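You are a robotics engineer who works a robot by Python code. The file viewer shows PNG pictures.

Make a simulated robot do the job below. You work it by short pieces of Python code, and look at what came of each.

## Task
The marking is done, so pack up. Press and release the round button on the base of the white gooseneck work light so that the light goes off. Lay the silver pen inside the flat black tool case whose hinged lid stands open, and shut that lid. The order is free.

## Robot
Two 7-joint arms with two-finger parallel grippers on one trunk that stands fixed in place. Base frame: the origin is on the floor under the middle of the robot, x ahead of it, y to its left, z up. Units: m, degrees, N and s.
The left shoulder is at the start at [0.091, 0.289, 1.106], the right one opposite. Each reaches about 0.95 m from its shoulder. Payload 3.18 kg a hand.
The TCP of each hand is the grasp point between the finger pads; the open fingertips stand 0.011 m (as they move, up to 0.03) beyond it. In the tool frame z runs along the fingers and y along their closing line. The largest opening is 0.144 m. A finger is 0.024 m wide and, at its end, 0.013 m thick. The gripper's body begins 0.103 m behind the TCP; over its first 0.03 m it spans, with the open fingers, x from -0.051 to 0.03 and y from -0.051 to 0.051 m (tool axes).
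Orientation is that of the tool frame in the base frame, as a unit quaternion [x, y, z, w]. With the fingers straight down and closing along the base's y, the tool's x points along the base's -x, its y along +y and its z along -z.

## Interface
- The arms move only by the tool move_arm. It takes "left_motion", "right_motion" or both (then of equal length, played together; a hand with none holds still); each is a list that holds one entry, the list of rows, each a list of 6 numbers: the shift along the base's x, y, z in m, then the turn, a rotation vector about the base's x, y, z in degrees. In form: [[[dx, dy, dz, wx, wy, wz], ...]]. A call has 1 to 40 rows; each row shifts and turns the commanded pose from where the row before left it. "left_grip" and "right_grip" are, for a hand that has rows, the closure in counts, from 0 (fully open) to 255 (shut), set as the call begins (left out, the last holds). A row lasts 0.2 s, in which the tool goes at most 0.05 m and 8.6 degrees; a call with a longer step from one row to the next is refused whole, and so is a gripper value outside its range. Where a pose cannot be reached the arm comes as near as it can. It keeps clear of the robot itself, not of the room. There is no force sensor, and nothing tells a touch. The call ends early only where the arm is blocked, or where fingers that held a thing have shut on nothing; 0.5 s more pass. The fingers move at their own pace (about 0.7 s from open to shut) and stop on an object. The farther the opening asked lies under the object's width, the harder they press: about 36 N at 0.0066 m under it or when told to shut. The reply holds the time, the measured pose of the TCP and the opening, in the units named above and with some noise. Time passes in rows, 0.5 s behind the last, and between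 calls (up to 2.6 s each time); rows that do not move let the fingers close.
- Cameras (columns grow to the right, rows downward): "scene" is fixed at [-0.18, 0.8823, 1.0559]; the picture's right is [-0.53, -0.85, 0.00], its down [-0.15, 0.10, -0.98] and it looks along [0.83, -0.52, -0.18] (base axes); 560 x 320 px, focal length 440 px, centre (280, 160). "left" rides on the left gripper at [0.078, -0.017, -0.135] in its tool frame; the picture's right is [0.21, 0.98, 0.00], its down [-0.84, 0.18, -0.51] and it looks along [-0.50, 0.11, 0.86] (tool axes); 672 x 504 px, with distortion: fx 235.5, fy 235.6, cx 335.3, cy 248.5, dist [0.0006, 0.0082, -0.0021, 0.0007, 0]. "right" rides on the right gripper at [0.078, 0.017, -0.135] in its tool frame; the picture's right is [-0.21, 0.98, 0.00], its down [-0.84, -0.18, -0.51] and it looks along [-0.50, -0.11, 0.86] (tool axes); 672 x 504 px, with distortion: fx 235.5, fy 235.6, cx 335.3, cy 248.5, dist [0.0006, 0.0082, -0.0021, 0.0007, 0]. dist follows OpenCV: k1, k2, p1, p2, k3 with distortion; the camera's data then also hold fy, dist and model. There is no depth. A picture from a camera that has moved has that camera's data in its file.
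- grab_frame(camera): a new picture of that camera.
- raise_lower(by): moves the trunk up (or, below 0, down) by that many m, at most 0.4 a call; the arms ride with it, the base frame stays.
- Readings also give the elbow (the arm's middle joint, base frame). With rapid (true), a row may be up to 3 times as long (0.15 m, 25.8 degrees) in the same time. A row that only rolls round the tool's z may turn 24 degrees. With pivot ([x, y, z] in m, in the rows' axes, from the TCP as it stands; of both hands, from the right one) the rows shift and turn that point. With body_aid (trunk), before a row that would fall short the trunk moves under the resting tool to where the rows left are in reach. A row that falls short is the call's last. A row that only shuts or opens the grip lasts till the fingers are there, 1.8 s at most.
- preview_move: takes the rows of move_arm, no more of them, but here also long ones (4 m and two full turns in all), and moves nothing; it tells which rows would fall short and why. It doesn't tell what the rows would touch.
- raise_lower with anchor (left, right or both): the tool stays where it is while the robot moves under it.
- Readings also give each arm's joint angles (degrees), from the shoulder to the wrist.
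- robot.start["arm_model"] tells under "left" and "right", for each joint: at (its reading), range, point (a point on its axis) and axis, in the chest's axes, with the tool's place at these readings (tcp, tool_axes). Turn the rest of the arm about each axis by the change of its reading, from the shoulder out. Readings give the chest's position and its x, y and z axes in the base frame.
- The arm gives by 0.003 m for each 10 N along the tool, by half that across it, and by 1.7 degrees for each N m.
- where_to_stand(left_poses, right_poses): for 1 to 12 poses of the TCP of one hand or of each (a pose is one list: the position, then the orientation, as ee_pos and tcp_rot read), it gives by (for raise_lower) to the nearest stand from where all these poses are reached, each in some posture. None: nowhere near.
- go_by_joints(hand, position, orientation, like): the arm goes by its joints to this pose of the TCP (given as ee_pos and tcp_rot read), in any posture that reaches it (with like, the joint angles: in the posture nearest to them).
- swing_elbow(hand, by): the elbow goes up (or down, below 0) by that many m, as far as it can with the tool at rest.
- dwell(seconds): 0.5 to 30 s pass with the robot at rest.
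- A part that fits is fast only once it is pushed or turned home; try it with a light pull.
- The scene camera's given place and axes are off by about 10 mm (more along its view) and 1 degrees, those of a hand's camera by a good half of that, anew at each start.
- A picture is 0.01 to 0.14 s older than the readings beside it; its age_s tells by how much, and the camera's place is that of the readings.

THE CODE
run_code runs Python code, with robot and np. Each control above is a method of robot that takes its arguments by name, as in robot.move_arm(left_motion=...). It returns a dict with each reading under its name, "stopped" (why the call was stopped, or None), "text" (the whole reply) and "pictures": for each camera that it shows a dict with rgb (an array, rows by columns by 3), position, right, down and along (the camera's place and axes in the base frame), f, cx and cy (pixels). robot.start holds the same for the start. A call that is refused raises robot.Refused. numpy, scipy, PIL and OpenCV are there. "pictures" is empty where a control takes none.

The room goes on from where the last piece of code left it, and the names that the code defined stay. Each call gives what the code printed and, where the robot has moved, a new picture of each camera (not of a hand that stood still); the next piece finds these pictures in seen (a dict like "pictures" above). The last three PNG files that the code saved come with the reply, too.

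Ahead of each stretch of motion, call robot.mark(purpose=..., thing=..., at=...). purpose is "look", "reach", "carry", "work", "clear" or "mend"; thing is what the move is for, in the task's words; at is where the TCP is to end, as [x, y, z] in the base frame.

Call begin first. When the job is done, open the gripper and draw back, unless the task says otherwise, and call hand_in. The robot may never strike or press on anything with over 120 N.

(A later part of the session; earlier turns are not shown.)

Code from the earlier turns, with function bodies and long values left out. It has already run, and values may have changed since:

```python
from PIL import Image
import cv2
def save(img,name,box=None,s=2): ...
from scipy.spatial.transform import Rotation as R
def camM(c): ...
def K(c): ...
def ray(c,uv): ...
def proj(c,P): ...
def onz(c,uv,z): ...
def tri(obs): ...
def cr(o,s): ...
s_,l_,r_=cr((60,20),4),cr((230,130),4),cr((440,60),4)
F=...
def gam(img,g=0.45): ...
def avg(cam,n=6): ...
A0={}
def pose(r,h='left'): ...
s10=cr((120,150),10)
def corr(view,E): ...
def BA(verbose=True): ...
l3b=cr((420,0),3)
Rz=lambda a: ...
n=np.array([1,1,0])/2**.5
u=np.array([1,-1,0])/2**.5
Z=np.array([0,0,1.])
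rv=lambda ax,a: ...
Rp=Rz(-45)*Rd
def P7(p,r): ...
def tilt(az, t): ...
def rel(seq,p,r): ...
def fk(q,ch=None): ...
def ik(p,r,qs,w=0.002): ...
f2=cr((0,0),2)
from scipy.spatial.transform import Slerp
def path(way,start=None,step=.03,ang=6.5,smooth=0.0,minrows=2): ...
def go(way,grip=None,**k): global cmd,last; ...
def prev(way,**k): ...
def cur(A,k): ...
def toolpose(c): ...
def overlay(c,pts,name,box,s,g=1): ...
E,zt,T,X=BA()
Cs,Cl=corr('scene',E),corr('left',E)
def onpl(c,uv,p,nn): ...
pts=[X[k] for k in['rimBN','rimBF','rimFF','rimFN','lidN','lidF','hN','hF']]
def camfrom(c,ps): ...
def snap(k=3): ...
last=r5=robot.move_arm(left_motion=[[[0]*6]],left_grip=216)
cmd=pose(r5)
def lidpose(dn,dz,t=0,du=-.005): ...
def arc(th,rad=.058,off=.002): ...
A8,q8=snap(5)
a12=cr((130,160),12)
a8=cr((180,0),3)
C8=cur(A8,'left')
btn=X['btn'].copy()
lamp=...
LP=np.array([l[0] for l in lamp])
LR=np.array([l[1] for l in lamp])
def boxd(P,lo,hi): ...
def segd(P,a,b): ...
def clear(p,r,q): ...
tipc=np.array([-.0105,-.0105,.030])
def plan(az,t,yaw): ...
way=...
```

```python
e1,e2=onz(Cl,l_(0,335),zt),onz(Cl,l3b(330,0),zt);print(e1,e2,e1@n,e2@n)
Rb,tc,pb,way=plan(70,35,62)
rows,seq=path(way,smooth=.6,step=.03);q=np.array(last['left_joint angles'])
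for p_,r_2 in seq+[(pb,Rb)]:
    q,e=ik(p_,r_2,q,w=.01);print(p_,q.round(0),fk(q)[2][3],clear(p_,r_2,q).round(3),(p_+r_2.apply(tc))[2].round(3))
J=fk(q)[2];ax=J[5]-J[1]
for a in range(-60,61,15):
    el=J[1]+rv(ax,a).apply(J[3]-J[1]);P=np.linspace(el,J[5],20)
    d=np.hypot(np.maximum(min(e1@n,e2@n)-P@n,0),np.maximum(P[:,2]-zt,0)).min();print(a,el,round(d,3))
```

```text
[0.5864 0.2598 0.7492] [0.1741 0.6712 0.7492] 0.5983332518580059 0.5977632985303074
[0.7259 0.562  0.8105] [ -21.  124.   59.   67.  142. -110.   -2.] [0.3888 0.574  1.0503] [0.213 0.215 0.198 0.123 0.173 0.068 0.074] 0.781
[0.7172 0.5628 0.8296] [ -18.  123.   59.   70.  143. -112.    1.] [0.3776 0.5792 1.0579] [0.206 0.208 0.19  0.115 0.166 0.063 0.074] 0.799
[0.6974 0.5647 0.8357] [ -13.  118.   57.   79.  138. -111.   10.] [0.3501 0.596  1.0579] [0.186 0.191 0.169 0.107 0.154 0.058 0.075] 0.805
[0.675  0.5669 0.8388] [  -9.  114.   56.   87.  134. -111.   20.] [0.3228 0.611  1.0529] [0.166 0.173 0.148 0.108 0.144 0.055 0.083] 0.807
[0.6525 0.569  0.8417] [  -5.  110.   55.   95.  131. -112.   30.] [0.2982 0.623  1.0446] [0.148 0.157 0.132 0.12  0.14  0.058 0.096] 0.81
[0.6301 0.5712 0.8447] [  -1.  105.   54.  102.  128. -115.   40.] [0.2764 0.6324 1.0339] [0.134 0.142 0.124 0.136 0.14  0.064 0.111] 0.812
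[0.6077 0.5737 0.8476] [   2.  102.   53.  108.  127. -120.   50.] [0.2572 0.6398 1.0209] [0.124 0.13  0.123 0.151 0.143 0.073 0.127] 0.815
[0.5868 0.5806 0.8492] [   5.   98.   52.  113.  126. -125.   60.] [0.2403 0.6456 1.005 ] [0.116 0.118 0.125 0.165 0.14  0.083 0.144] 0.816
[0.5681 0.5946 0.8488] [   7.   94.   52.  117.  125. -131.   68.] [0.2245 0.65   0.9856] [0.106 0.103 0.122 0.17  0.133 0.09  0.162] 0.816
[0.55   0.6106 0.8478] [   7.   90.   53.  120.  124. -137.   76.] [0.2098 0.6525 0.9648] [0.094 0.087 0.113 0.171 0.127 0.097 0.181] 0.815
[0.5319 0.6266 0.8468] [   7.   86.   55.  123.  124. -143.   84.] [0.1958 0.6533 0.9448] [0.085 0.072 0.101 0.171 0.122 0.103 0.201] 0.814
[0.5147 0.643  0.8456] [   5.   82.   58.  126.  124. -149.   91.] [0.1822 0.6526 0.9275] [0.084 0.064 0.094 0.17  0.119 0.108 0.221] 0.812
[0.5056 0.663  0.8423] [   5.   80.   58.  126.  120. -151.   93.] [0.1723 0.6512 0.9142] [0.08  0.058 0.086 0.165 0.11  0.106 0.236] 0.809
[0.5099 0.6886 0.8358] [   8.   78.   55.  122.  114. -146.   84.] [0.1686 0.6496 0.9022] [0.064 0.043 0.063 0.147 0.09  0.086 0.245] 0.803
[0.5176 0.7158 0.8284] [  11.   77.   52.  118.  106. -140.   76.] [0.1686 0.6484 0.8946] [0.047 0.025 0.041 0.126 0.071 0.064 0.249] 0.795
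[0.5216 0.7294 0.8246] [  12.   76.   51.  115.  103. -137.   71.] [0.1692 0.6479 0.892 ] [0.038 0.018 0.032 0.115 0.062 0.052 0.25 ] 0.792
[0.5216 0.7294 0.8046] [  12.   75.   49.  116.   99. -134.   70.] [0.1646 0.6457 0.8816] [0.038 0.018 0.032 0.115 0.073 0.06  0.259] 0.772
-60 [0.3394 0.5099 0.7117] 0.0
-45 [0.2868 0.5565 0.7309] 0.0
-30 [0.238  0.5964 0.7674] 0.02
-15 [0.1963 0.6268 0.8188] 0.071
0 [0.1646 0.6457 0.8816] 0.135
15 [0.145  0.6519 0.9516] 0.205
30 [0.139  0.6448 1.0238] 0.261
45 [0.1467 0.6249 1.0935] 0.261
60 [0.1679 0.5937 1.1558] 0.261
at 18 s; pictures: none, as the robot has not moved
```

```python
sl=Slerp([0,1],R.concatenate([Rp,Rb]))
cmd=(cmd[0]-[0,0,.001],cmd[1])
way=[(cmd[0]+.035*Z,Rp),([.60,.588,.848],sl(.58)),([.555,.625,.846],sl(.82))]
rows,seq=path(way+[([.523,.67,.84],Rb),(pb+.02*Z,Rb)],smooth=.6,step=.03);q=np.array(last['left_joint angles'])
for p_,r_2 in seq:
    q,e=ik(p_,r_2,q,w=.01);print(p_,q.round(0),fk(q)[2][3],clear(p_,r_2,q).min().round(3))
robot.mark(purpose='reach',thing='round button on the base of the work light',at=[float(v) for v in pb])
r9=go(way,grip=255,smooth=.6,step=.03)
A9,q9=snap(4)
overlay(cur(A9,'scene'),[],'a.png',(70,150,240,275),8,0.55)
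overlay(cur(A9,'left'),[btn,X['stem']],'b.png',(0,0,672,420),2,0.7)
```

```text
[0.7261 0.562  0.809 ] [ -21.  124.   59.   67.  142. -110.   -2.] [0.3889 0.5741 1.0496] 0.068
[0.7192 0.5635 0.8277] [ -18.  123.   59.   69.  143. -112.    1.] [0.3801 0.5778 1.0571] 0.064
[0.703  0.5668 0.8339] [ -14.  119.   58.   77.  139. -110.    9.] [0.3558 0.5927 1.0579] 0.058
[0.6842 0.5707 0.8366] [ -11.  115.   56.   84.  135. -110.   17.] [0.3312 0.6068 1.0541] 0.055
[0.6653 0.5746 0.8392] [  -7.  111.   55.   91.  131. -111.   26.] [0.3086 0.6183 1.0477] 0.055
[0.6464 0.5784 0.8417] [  -4.  108.   54.   97.  128. -113.   35.] [0.2883 0.6277 1.0392] 0.058
[0.6275 0.5824 0.8443] [  -1.  104.   53.  103.  126. -116.   44.] [0.2701 0.6352 1.0288] 0.064
[0.6088 0.5871 0.8465] [   2.  101.   53.  108.  124. -120.   53.] [0.254  0.6412 1.0168] 0.072
[0.5913 0.5959 0.8474] [   4.   97.   52.  113.  122. -124.   61.] [0.2394 0.6461 1.0024] 0.08
[0.575  0.6087 0.8469] [   6.   94.   52.  116.  121. -129.   69.] [0.2257 0.6498 0.9858] 0.086
[0.5589 0.6232 0.8458] [   7.   90.   53.  119.  120. -135.   76.] [0.2128 0.6522 0.968 ] 0.073
[0.5433 0.642  0.8437] [   6.   87.   54.  121.  118. -139.   82.] [0.1994 0.6532 0.949 ] 0.054
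[0.5297 0.664  0.8404] [   6.   83.   55.  122.  115. -143.   86.] [0.1867 0.6529 0.9313] 0.039
[0.5232 0.6889 0.835 ] [   7.   80.   54.  120.  111. -142.   82.] [0.1764 0.6514 0.9151] 0.03
[0.5219 0.7159 0.8281] [   9.   78.   53.  117.  106. -138.   75.] [0.1699 0.6495 0.9016] 0.021
[0.5216 0.7294 0.8246] [  10.   77.   53.  115.  103. -136.   71.] [0.1676 0.6485 0.8957] 0.018
12 rows
time_s: 20.7
left_ee_pos: [0.556, 0.6249, 0.8455]
left_tcp_rot: [-0.044, 0.967, 0.218, 0.124]
left_opening: 0.0
left_joint angles: [11.4, 89.5, 48.0, 119.6, 119.3, -135.1, 77.5]
left_elbow: [0.2084, 0.6546, 0.9644]
left joints allow a turn about the tool's z of: [250.0, -90.0]
trunk travel left (down, up): [-0.05, 0.32]
chest position: [0.1662, -0.0001, 0.9692]
chest axes: [[0.762, 0.0, -0.6476], [0.0, 1.0, 0.0], [0.6476, 0.0, 0.762]] None
err [ 0.001  -0.0001 -0.0005] [-0.3415 -0.4191 -0.2321]
at 21 s; pictures: scene, left, a.png, b.png
```

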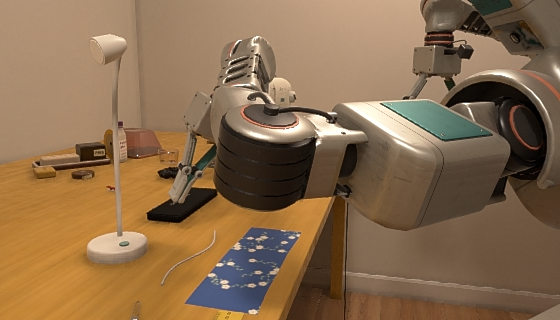

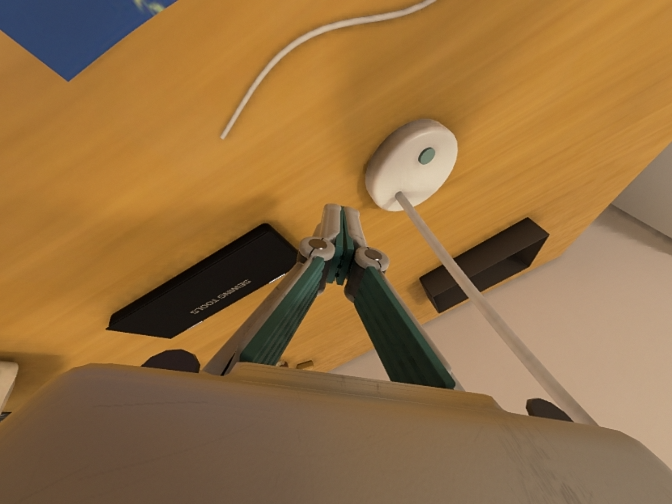

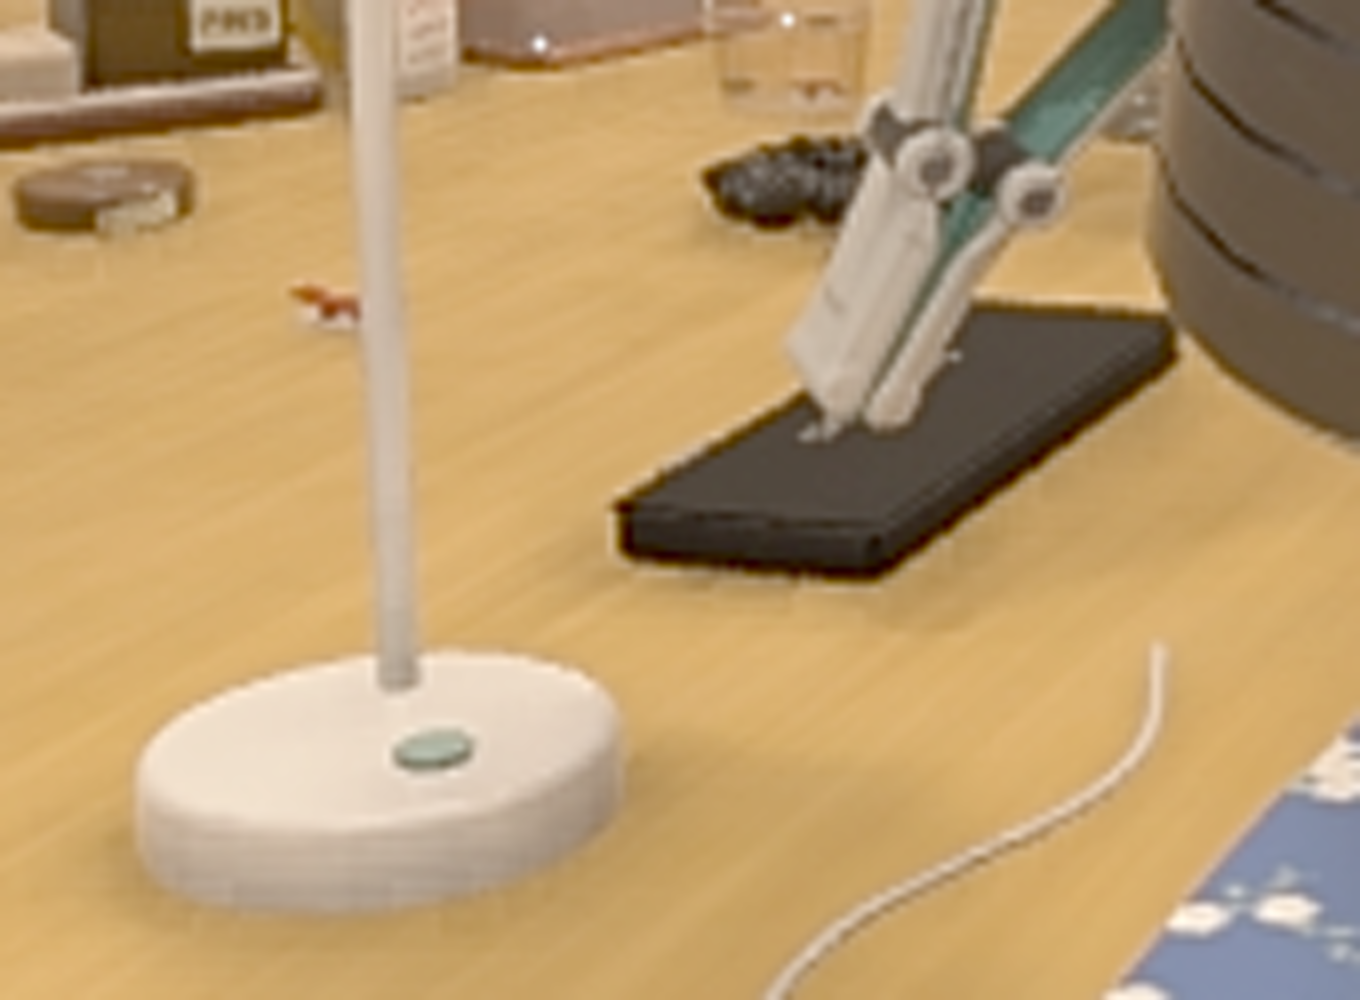

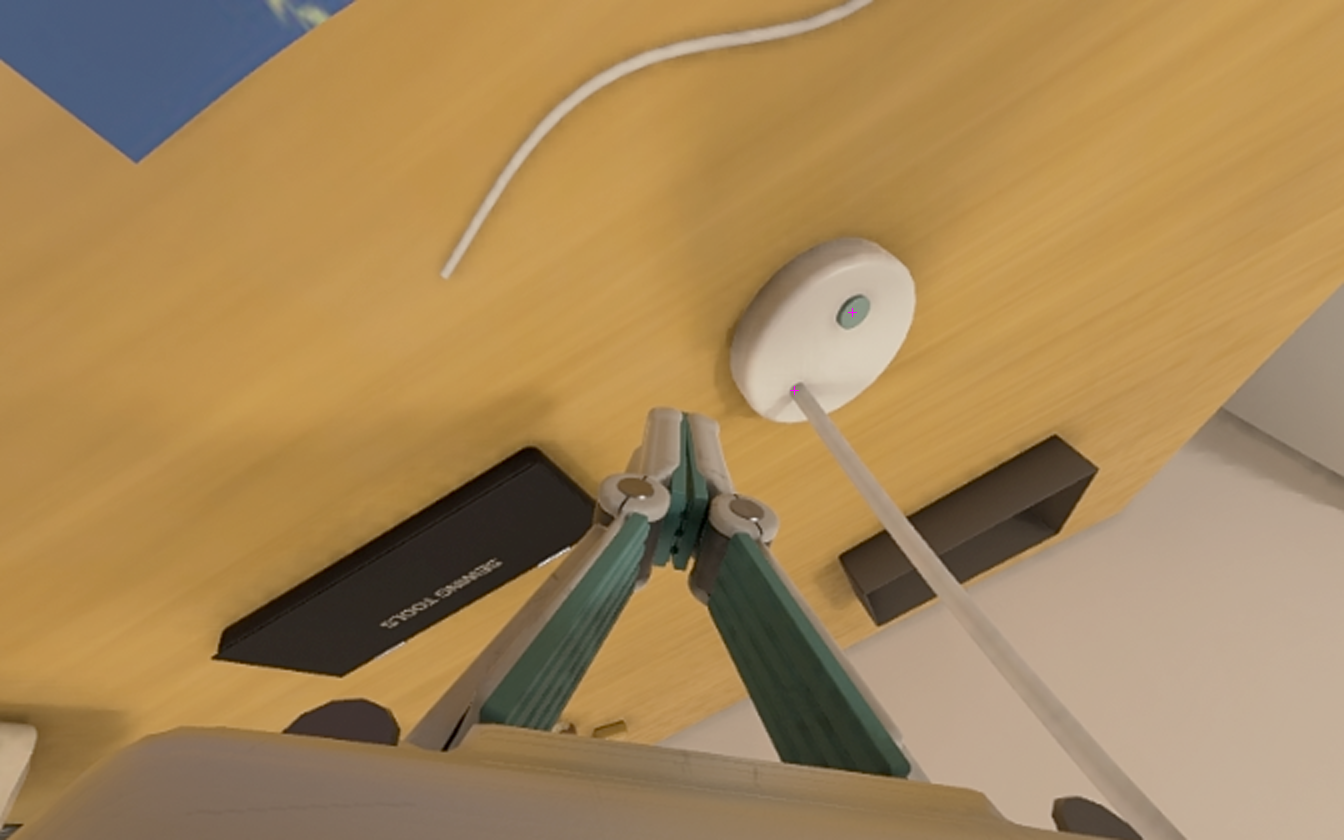

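```python
C9=cur(A9,'left')
b2,_=tri([(Cs,F['btn']['scene']),(corr('l1',E),F['btn']['l1']),(C9,f2(855,312))]);print(b2,_)
btn=b2;tc=np.array([.010,-.009,.030]);pb=btn-Rb.apply(tc)
way=[([.526,.67,.838],Rb),(pb+.014*Z,Rb)]
prev(way,smooth=.6,step=.027)
robot.mark(purpose='reach',thing='round button on the base of the work light',at=[float(v) for v in pb])
r10=go(way,smooth=.6,step=.027)
A10,q10=snap(5)
cp=q10[0]+q10[1].apply(tc);print(cp,cp-btn)
overlay(cur(A10,'scene'),[btn,cp],'a.png',(80,190,170,270),12,0.9)
overlay(cur(A10,'left'),[btn,cp],'b.png',(260,130,420,280),7,0.9)
```

```text
[0.5212 0.7355 0.7718] [array([-0.1, -0.1]), array([ 0.8, -0.2]), array([-0.8,  0.1])]
every row is in reach
6 rows
time_s: 22.4
left_ee_pos: [0.521, 0.7299, 0.816]
left_tcp_rot: [-0.143, 0.943, 0.265, 0.14]
left_opening: 0.0
left_joint angles: [12.3, 76.0, 49.2, 115.4, 102.2, -137.1, 71.7]
left_elbow: [0.1675, 0.6466, 0.8878]
left joints allow a turn about the tool's z of: [250.0, -100.0]
trunk travel left (down, up): [-0.05, 0.32]
chest position: [0.165, -0.0008, 0.969]
chest axes: [[0.763, 0.0, -0.6464], [0.0, 1.0, 0.0], [0.6464, 0.0, 0.763]] None
err [-0.0004  0.0012 -0.002 ] [-0.003   0.3231  0.3412]
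[0.5205 0.7368 0.7839] [-0.0006  0.0012  0.012 ]
at 22 s; pictures: scene, left, a.png, b.png
```

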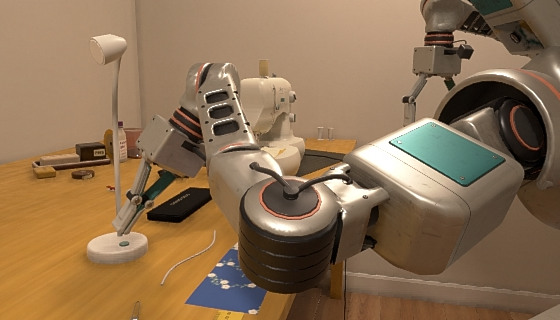

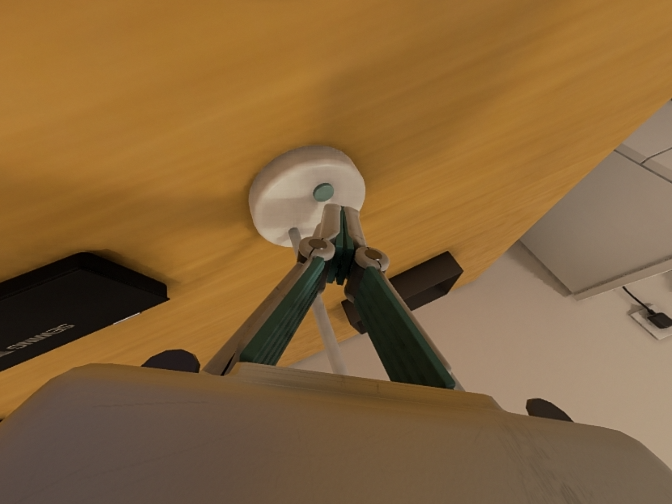

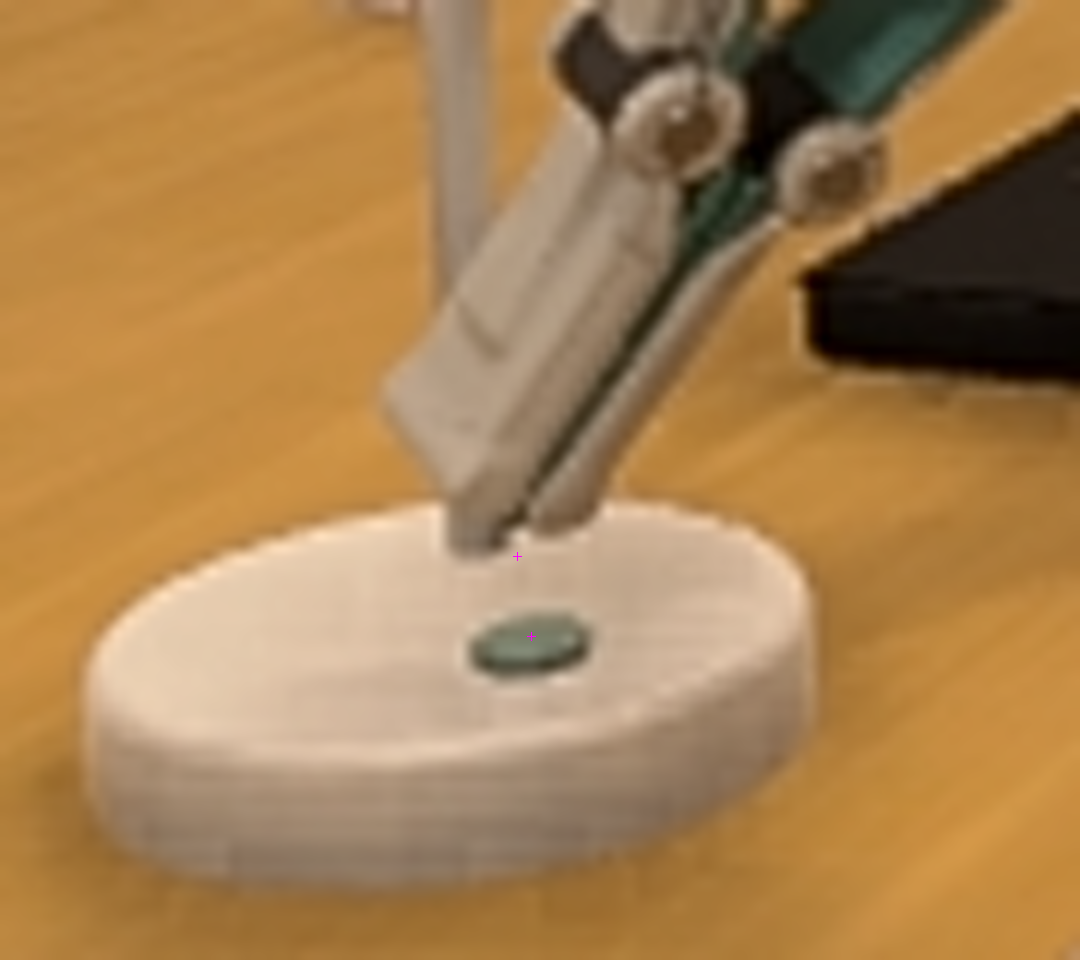

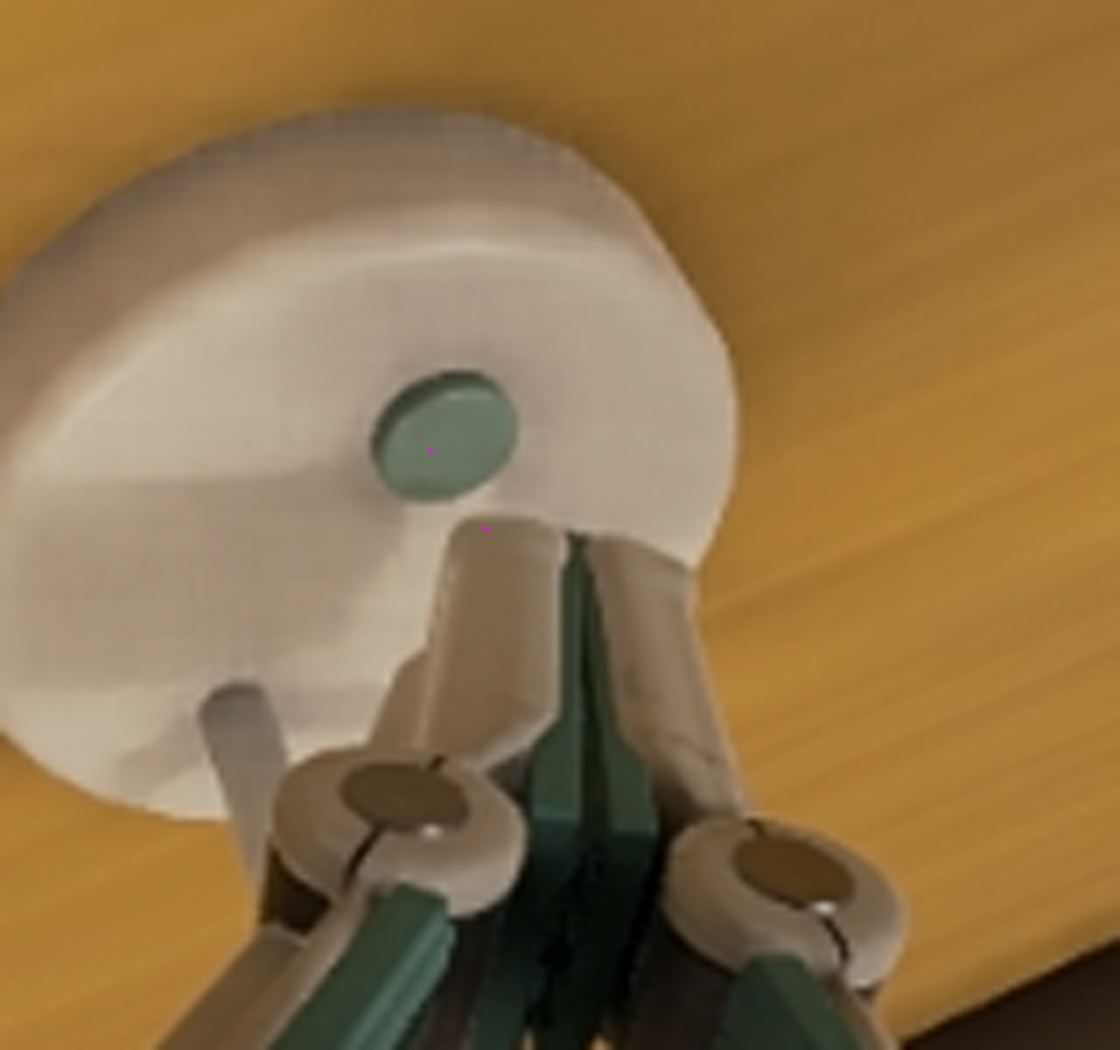

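```python
a=cr((80,190),12);b=cr((260,130),7);C10=cur(A10,'left')
bt,e1=tri([(Cs,a(531,638)),(C10,b(448,443))]);co,e2=tri([(Cs,a(553,535)),(C10,b(485,524))])
cA,e3=tri([(Cs,a(836,180)),(C10,b(406,797))]);cB,e4=tri([(Cs,a(686,132)),(C10,b(794,870))])
print(bt,e1,co,e2,co-bt)
print(q10[1].inv().apply(np.array([cA,cB,co])-q10[0]),e3,e4)
def face(img): return img[46:58,94:100].reshape(-1,3).mean(0).round(1),img[40:52,106:114].reshape(-1,3).mean(0).round(1),img[40:60,60:80].reshape(-1,3).mean(0).round(1),img[260:300,5:50].reshape(-1,3).mean(0).round(1)
print(face(A0['scene']['rgb']));print(face(A10['scene']['rgb']))
save(A10['scene']['rgb'],'a.png',(80,25,140,80),14)
```

```text
[0.5192 0.7361 0.7726] [array([-0.1, -0.1]), array([-0.1, -0.3])] [0.5172 0.7328 0.7874] [array([-0.1, -0.1]), array([-0.2, -0.3])] [-0.002  -0.0033  0.0148]
[[ 0.0154 -0.0136 -0.037 ]
 [ 0.0153  0.0125 -0.0369]
 [ 0.0126 -0.0095  0.0243]] [array([0.1, 0.1]), array([0.1, 0.3])] [array([0.1, 0.2]), array([0.3, 0.7])]
(array([182.7, 148.5, 115.3]), array([200.8, 173.5, 146.3]), array([175.7, 143.7, 113.8]), array([195. , 133.8,  57.1]))
(array([181.9, 148.1, 115.5]), array([200.1, 173.5, 146.1]), array([175.8, 143.8, 113.9]), array([192.5, 132.2,  56.4]))
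at 22 s; pictures: a.png
```

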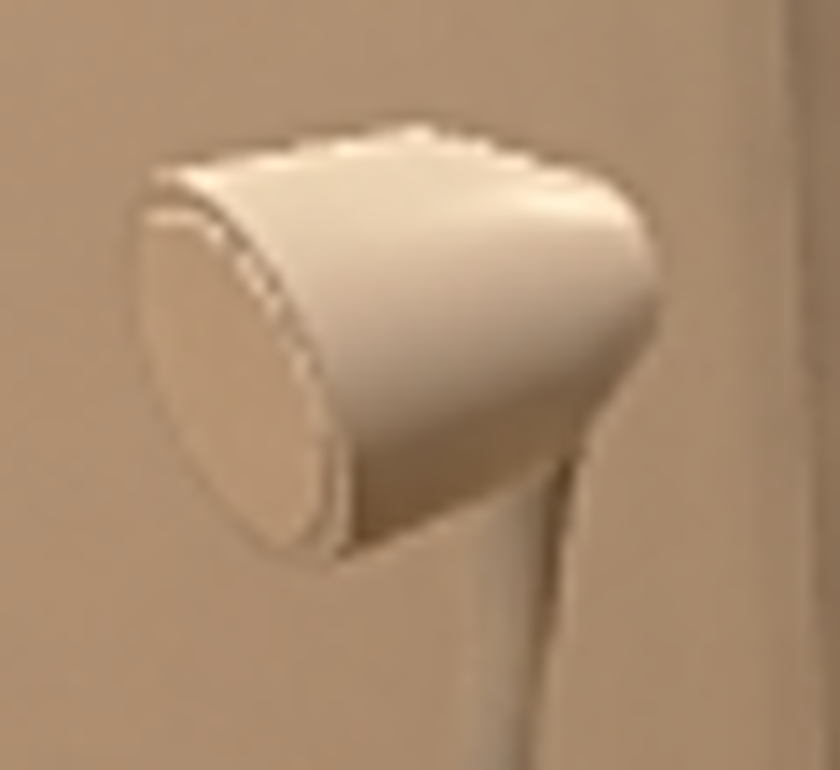

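```python
p,r=cmd
way=[(p+[.0015,.003,-.009],r),(p+[.0015,.003,-.020],r)]
robot.mark(purpose='work',thing='round button on the base of the work light',at=[float(v) for v in way[-1][0]])
r11=go(way,step=.006)
A11,q11=snap(5)
print(face(A11['scene']['rgb']))
overlay(cur(A11,'scene'),[],'a.png',(80,190,170,270),12,0.9)
overlay(cur(A11,'left'),[],'b.png',(260,130,420,280),7,0.9)
save(A11['scene']['rgb'],'c.png',(80,25,140,80),14)
```

```text
5 rows
time_s: 23.6
left_ee_pos: [0.5233, 0.7329, 0.8]
left_tcp_rot: [-0.144, 0.942, 0.267, 0.142]
left_opening: 0.0
left_joint angles: [12.5, 74.6, 47.0, 115.3, 97.8, -133.6, 69.5]
left_elbow: [0.1635, 0.6461, 0.8813]
left joints allow a turn about the tool's z of: [250.0, -100.0]
trunk travel left (down, up): [-0.05, 0.32]
chest position: [0.1646, -0.0011, 0.9692]
chest axes: [[0.7635, 0.0002, -0.6458], [0.0, 1.0, 0.0003], [0.6458, -0.0002, 0.7635]] None
err [0.0008 0.     0.004 ] [ 0.2633 -0.2299  0.0958]
(array([183. , 149.1, 116.5]), array([201. , 174. , 146.7]), array([175.5, 143.8, 114. ]), array([193.4, 132.9,  56.8]))
at 24 s; pictures: scene, left, a.png, b.png, c.png
```

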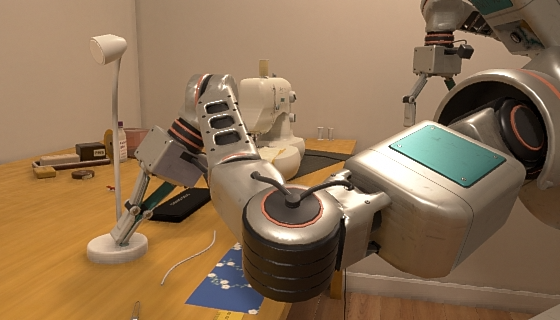

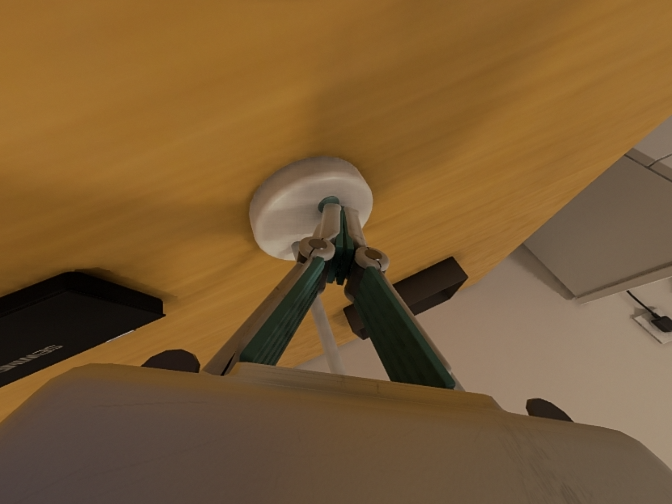

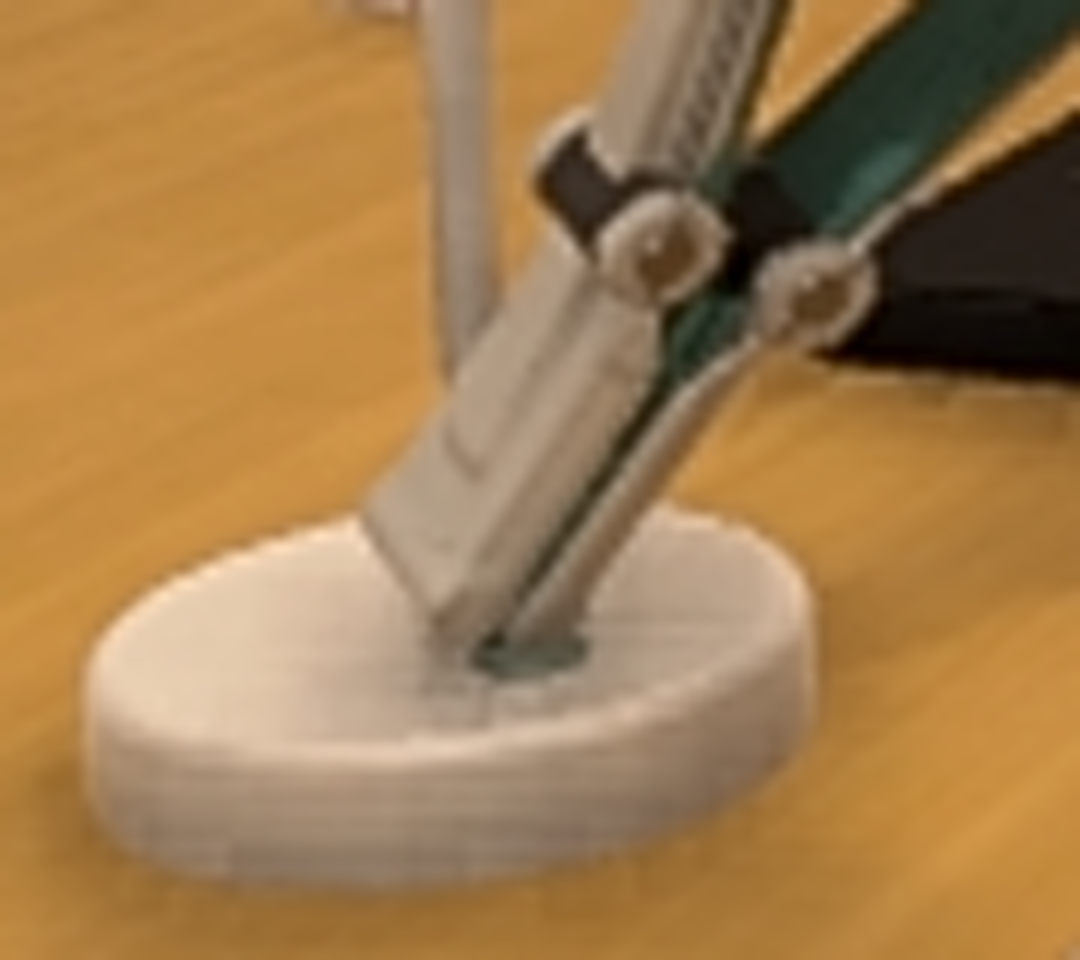

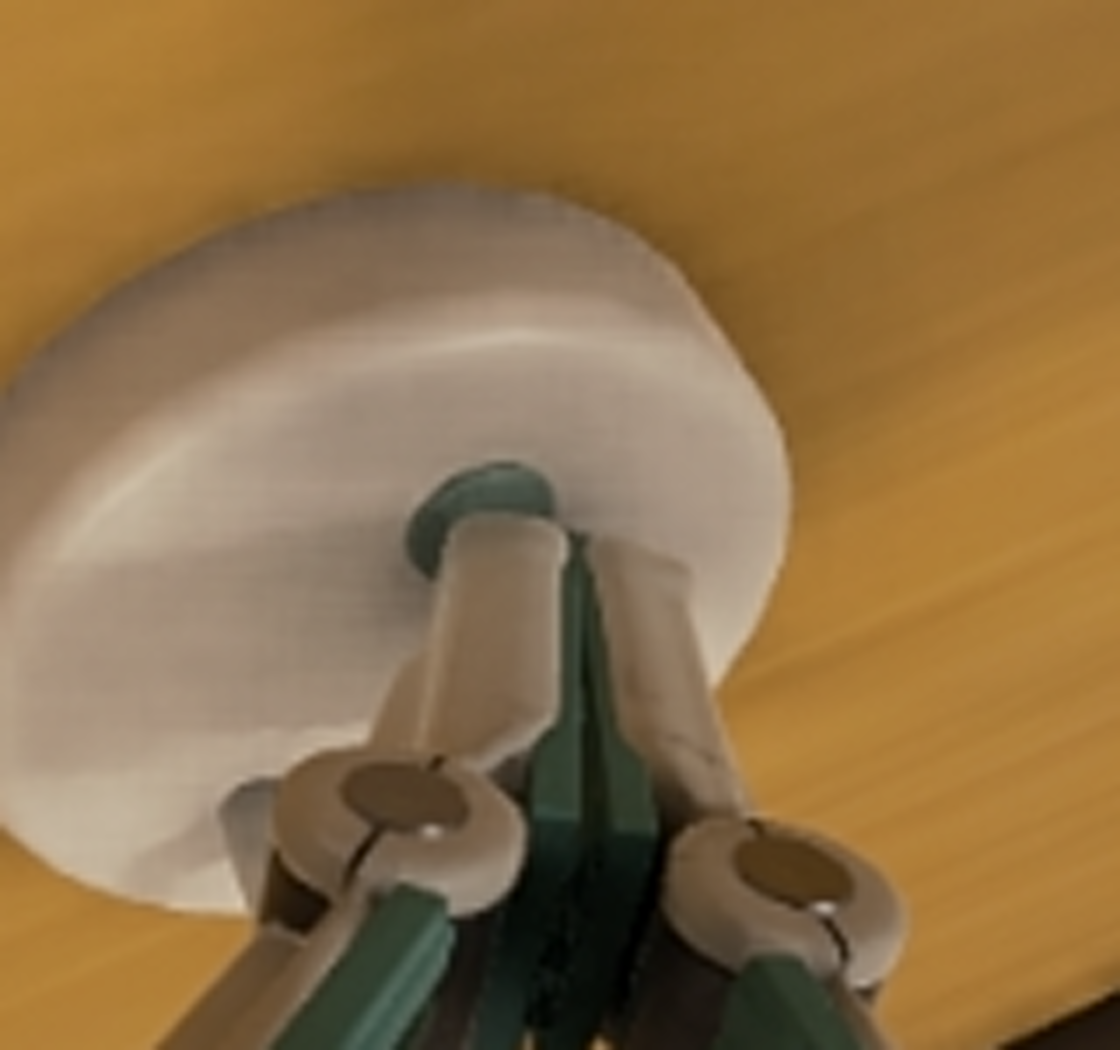

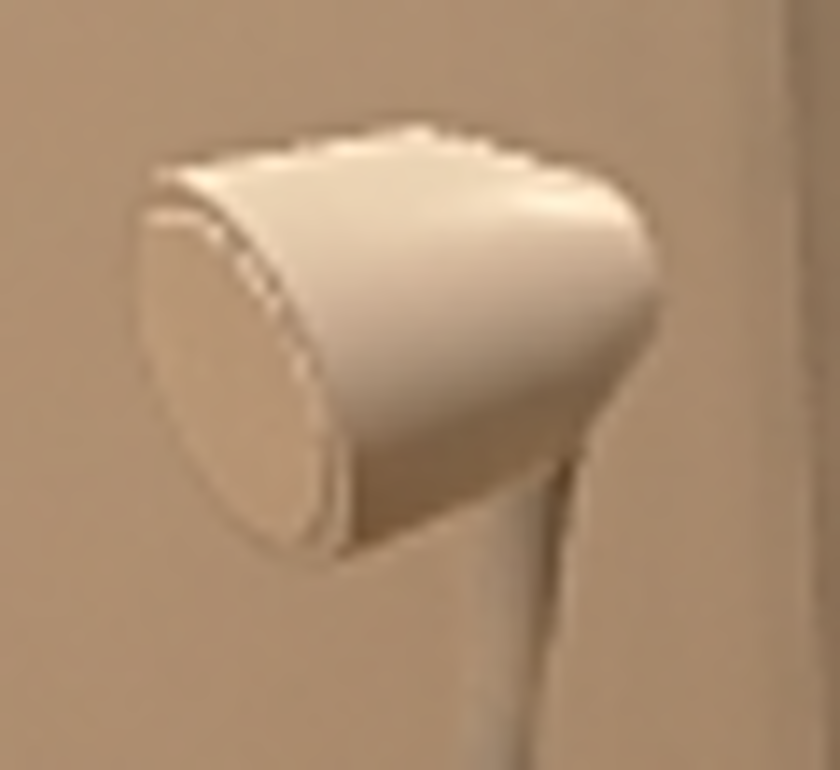

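```python
A11,q11=snap(12)
def z(img,box,s): return cv2.resize(np.ascontiguousarray(gam(img,.7)[box[1]:box[3],box[0]:box[2]]),None,fx=s,fy=s,interpolation=cv2.INTER_CUBIC)
Image.fromarray(np.hstack([z(A10['left']['rgb'],(305,175,345,215),18),z(A11['left']['rgb'],(309,187,349,227),18)])).save('a.png')
Image.fromarray(np.hstack([z(A10['scene']['rgb'],(112,232,136,254),30),z(A11['scene']['rgb'],(112,232,136,254),30)])).save('b.png')
print(A10['scene']['rgb'][240:250,121:128,0]);print(A11['scene']['rgb'][240:250,121:128,0])
for c0,c1,P in[((836,180),(817,296),cA),((686,132),(662,254),cB)]:
    print(onpl(Cs,a(*c1),P+[.002,0,0],np.array([1.,0,0]))-onpl(Cs,a(*c0),P,np.array([1.,0,0])))
```

```text
[[198 198 197 195 193 192 192]
 [198 171 155 140 139 137 140]
 [125 119 117 115 114 113 116]
 [116 117 114 114 111 114 127]
 [110 115 119 116  99  89  68]
 [ 74  73  75  74  59  77 112]
 [139 131 143 147 163 206 206]
 [200 204 205 201 195 199 198]
 [201 201 199 196 189 192 194]
 [203 202 200 196 190 190 196]]
[[110 103  95 130 116 103  98]
 [104  91 120 110  99  91  95]
 [ 71  97 106  95  88  88  92]
 [ 43  81  84  75  81  81  79]
 [ 76  79  77  79  80  80  81]
 [ 70  82  91  91  87  84 100]
 [ 95 101 112 118 125 153 154]
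 [149 161 166 165 155 154 152]
 [162 160 165 167 153 151 155]
 [170 168 162 165 163 163 184]]
[ 0.002   0.0028 -0.0165]
[ 0.002   0.0035 -0.0167]
at 24 s; pictures: a.png, b.png
```

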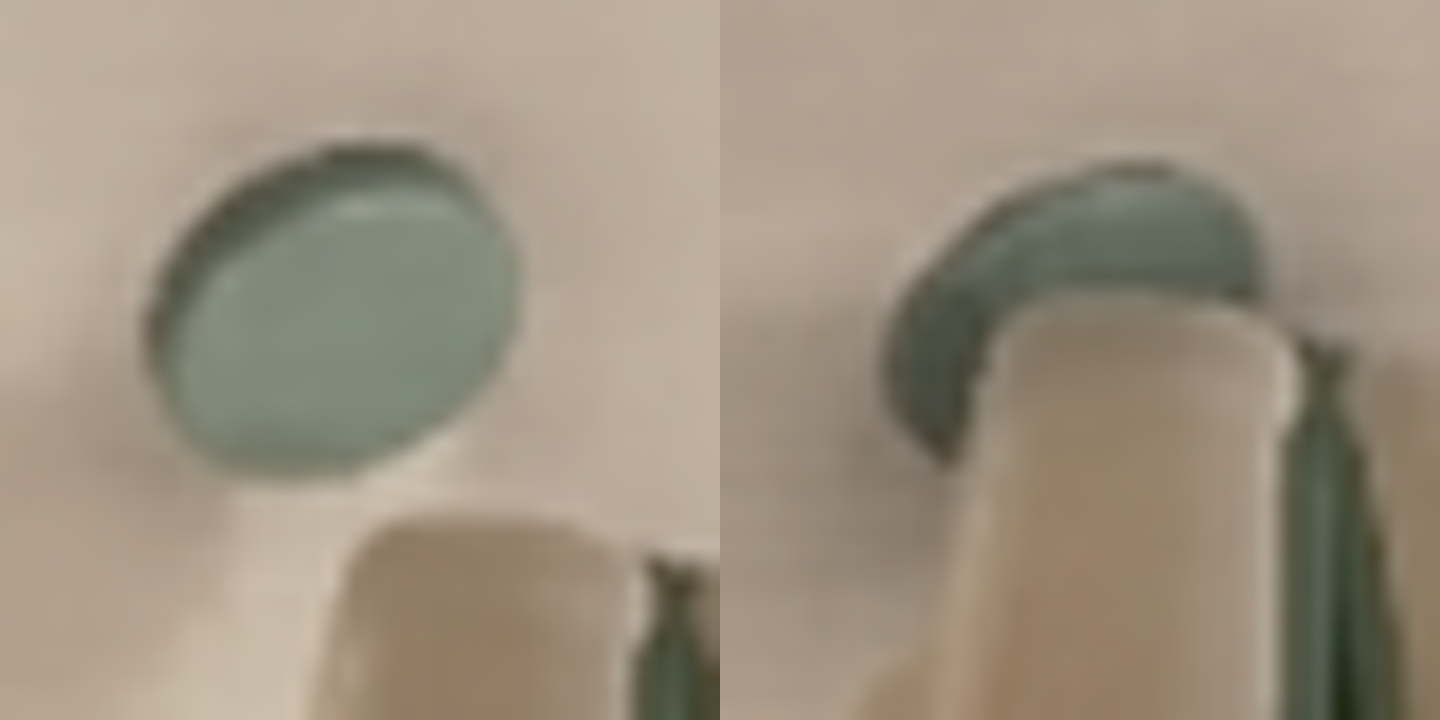

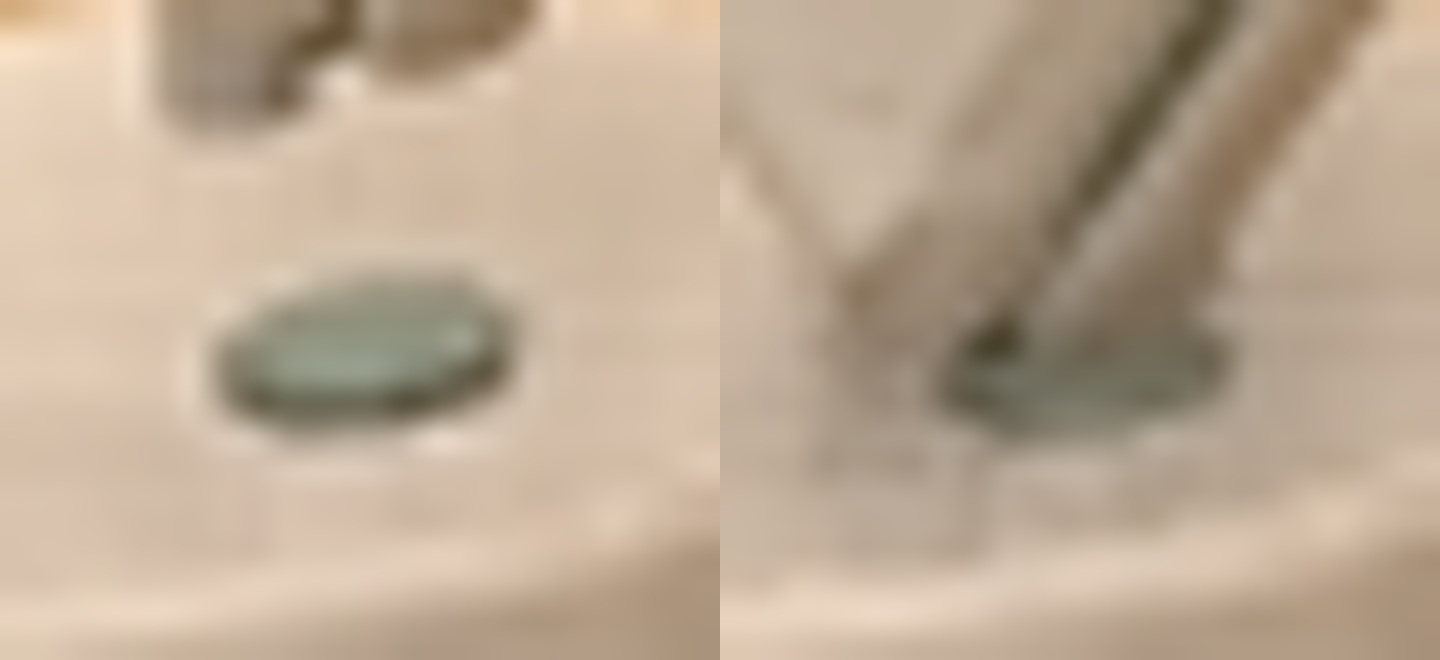

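```python
p,r=cmd;cmd=(p-[0,0,.003],r)
back=-np.array([np.cos(np.radians(80)),np.sin(np.radians(80)),0])
way=[(p+.012*Z,r),(p+.028*Z+.015*back,r)]
robot.mark(purpose='clear',thing='round button on the base of the work light',at=[float(v) for v in way[-1][0]])
r12=go(way,step=.014)
A12,q12=snap(8)
print(face(A11['scene']['rgb']));print(face(A12['scene']['rgb']))
d=A12['scene']['rgb'].astype(float)-A10['scene']['rgb']
save(np.clip(128+6*d,0,255).astype(np.uint8),'a.png',None,2)
overlay(cur(A12,'left'),[],'b.png',(260,110,420,260),7,0.9)
save(A12['scene']['rgb'],'c.png',(80,25,140,80),14)
```

```text
4 rows
time_s: 24.9
left_ee_pos: [0.5202, 0.7168, 0.8286]
left_tcp_rot: [-0.144, 0.943, 0.267, 0.141]
left_opening: 0.0
left_joint angles: [11.2, 77.3, 51.1, 117.0, 106.2, -140.2, 75.9]
left_elbow: [0.1711, 0.647, 0.8964]
left joints allow a turn about the tool's z of: [260.0, -90.0]
trunk travel left (down, up): [-0.05, 0.32]
chest position: [0.165, -0.0008, 0.969]
chest axes: [[0.7629, 0.0, -0.6465], [0.0, 1.0, 0.0], [0.6465, 0.0, 0.7629]] None
err [-0.0005 -0.0013  0.0006] [-0.0471  0.1242  0.0141]
(array([183.2, 149.1, 116.5]), array([200.9, 174. , 146.6]), array([175.5, 143.7, 114. ]), array([193.4, 132.9,  56.8]))
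(array([183.1, 149. , 116.4]), array([200.9, 173.9, 146.5]), array([175.4, 143.7, 113.9]), array([193. , 132.6,  56.7]))
at 25 s; pictures: scene, left, a.png, b.png, c.png
```

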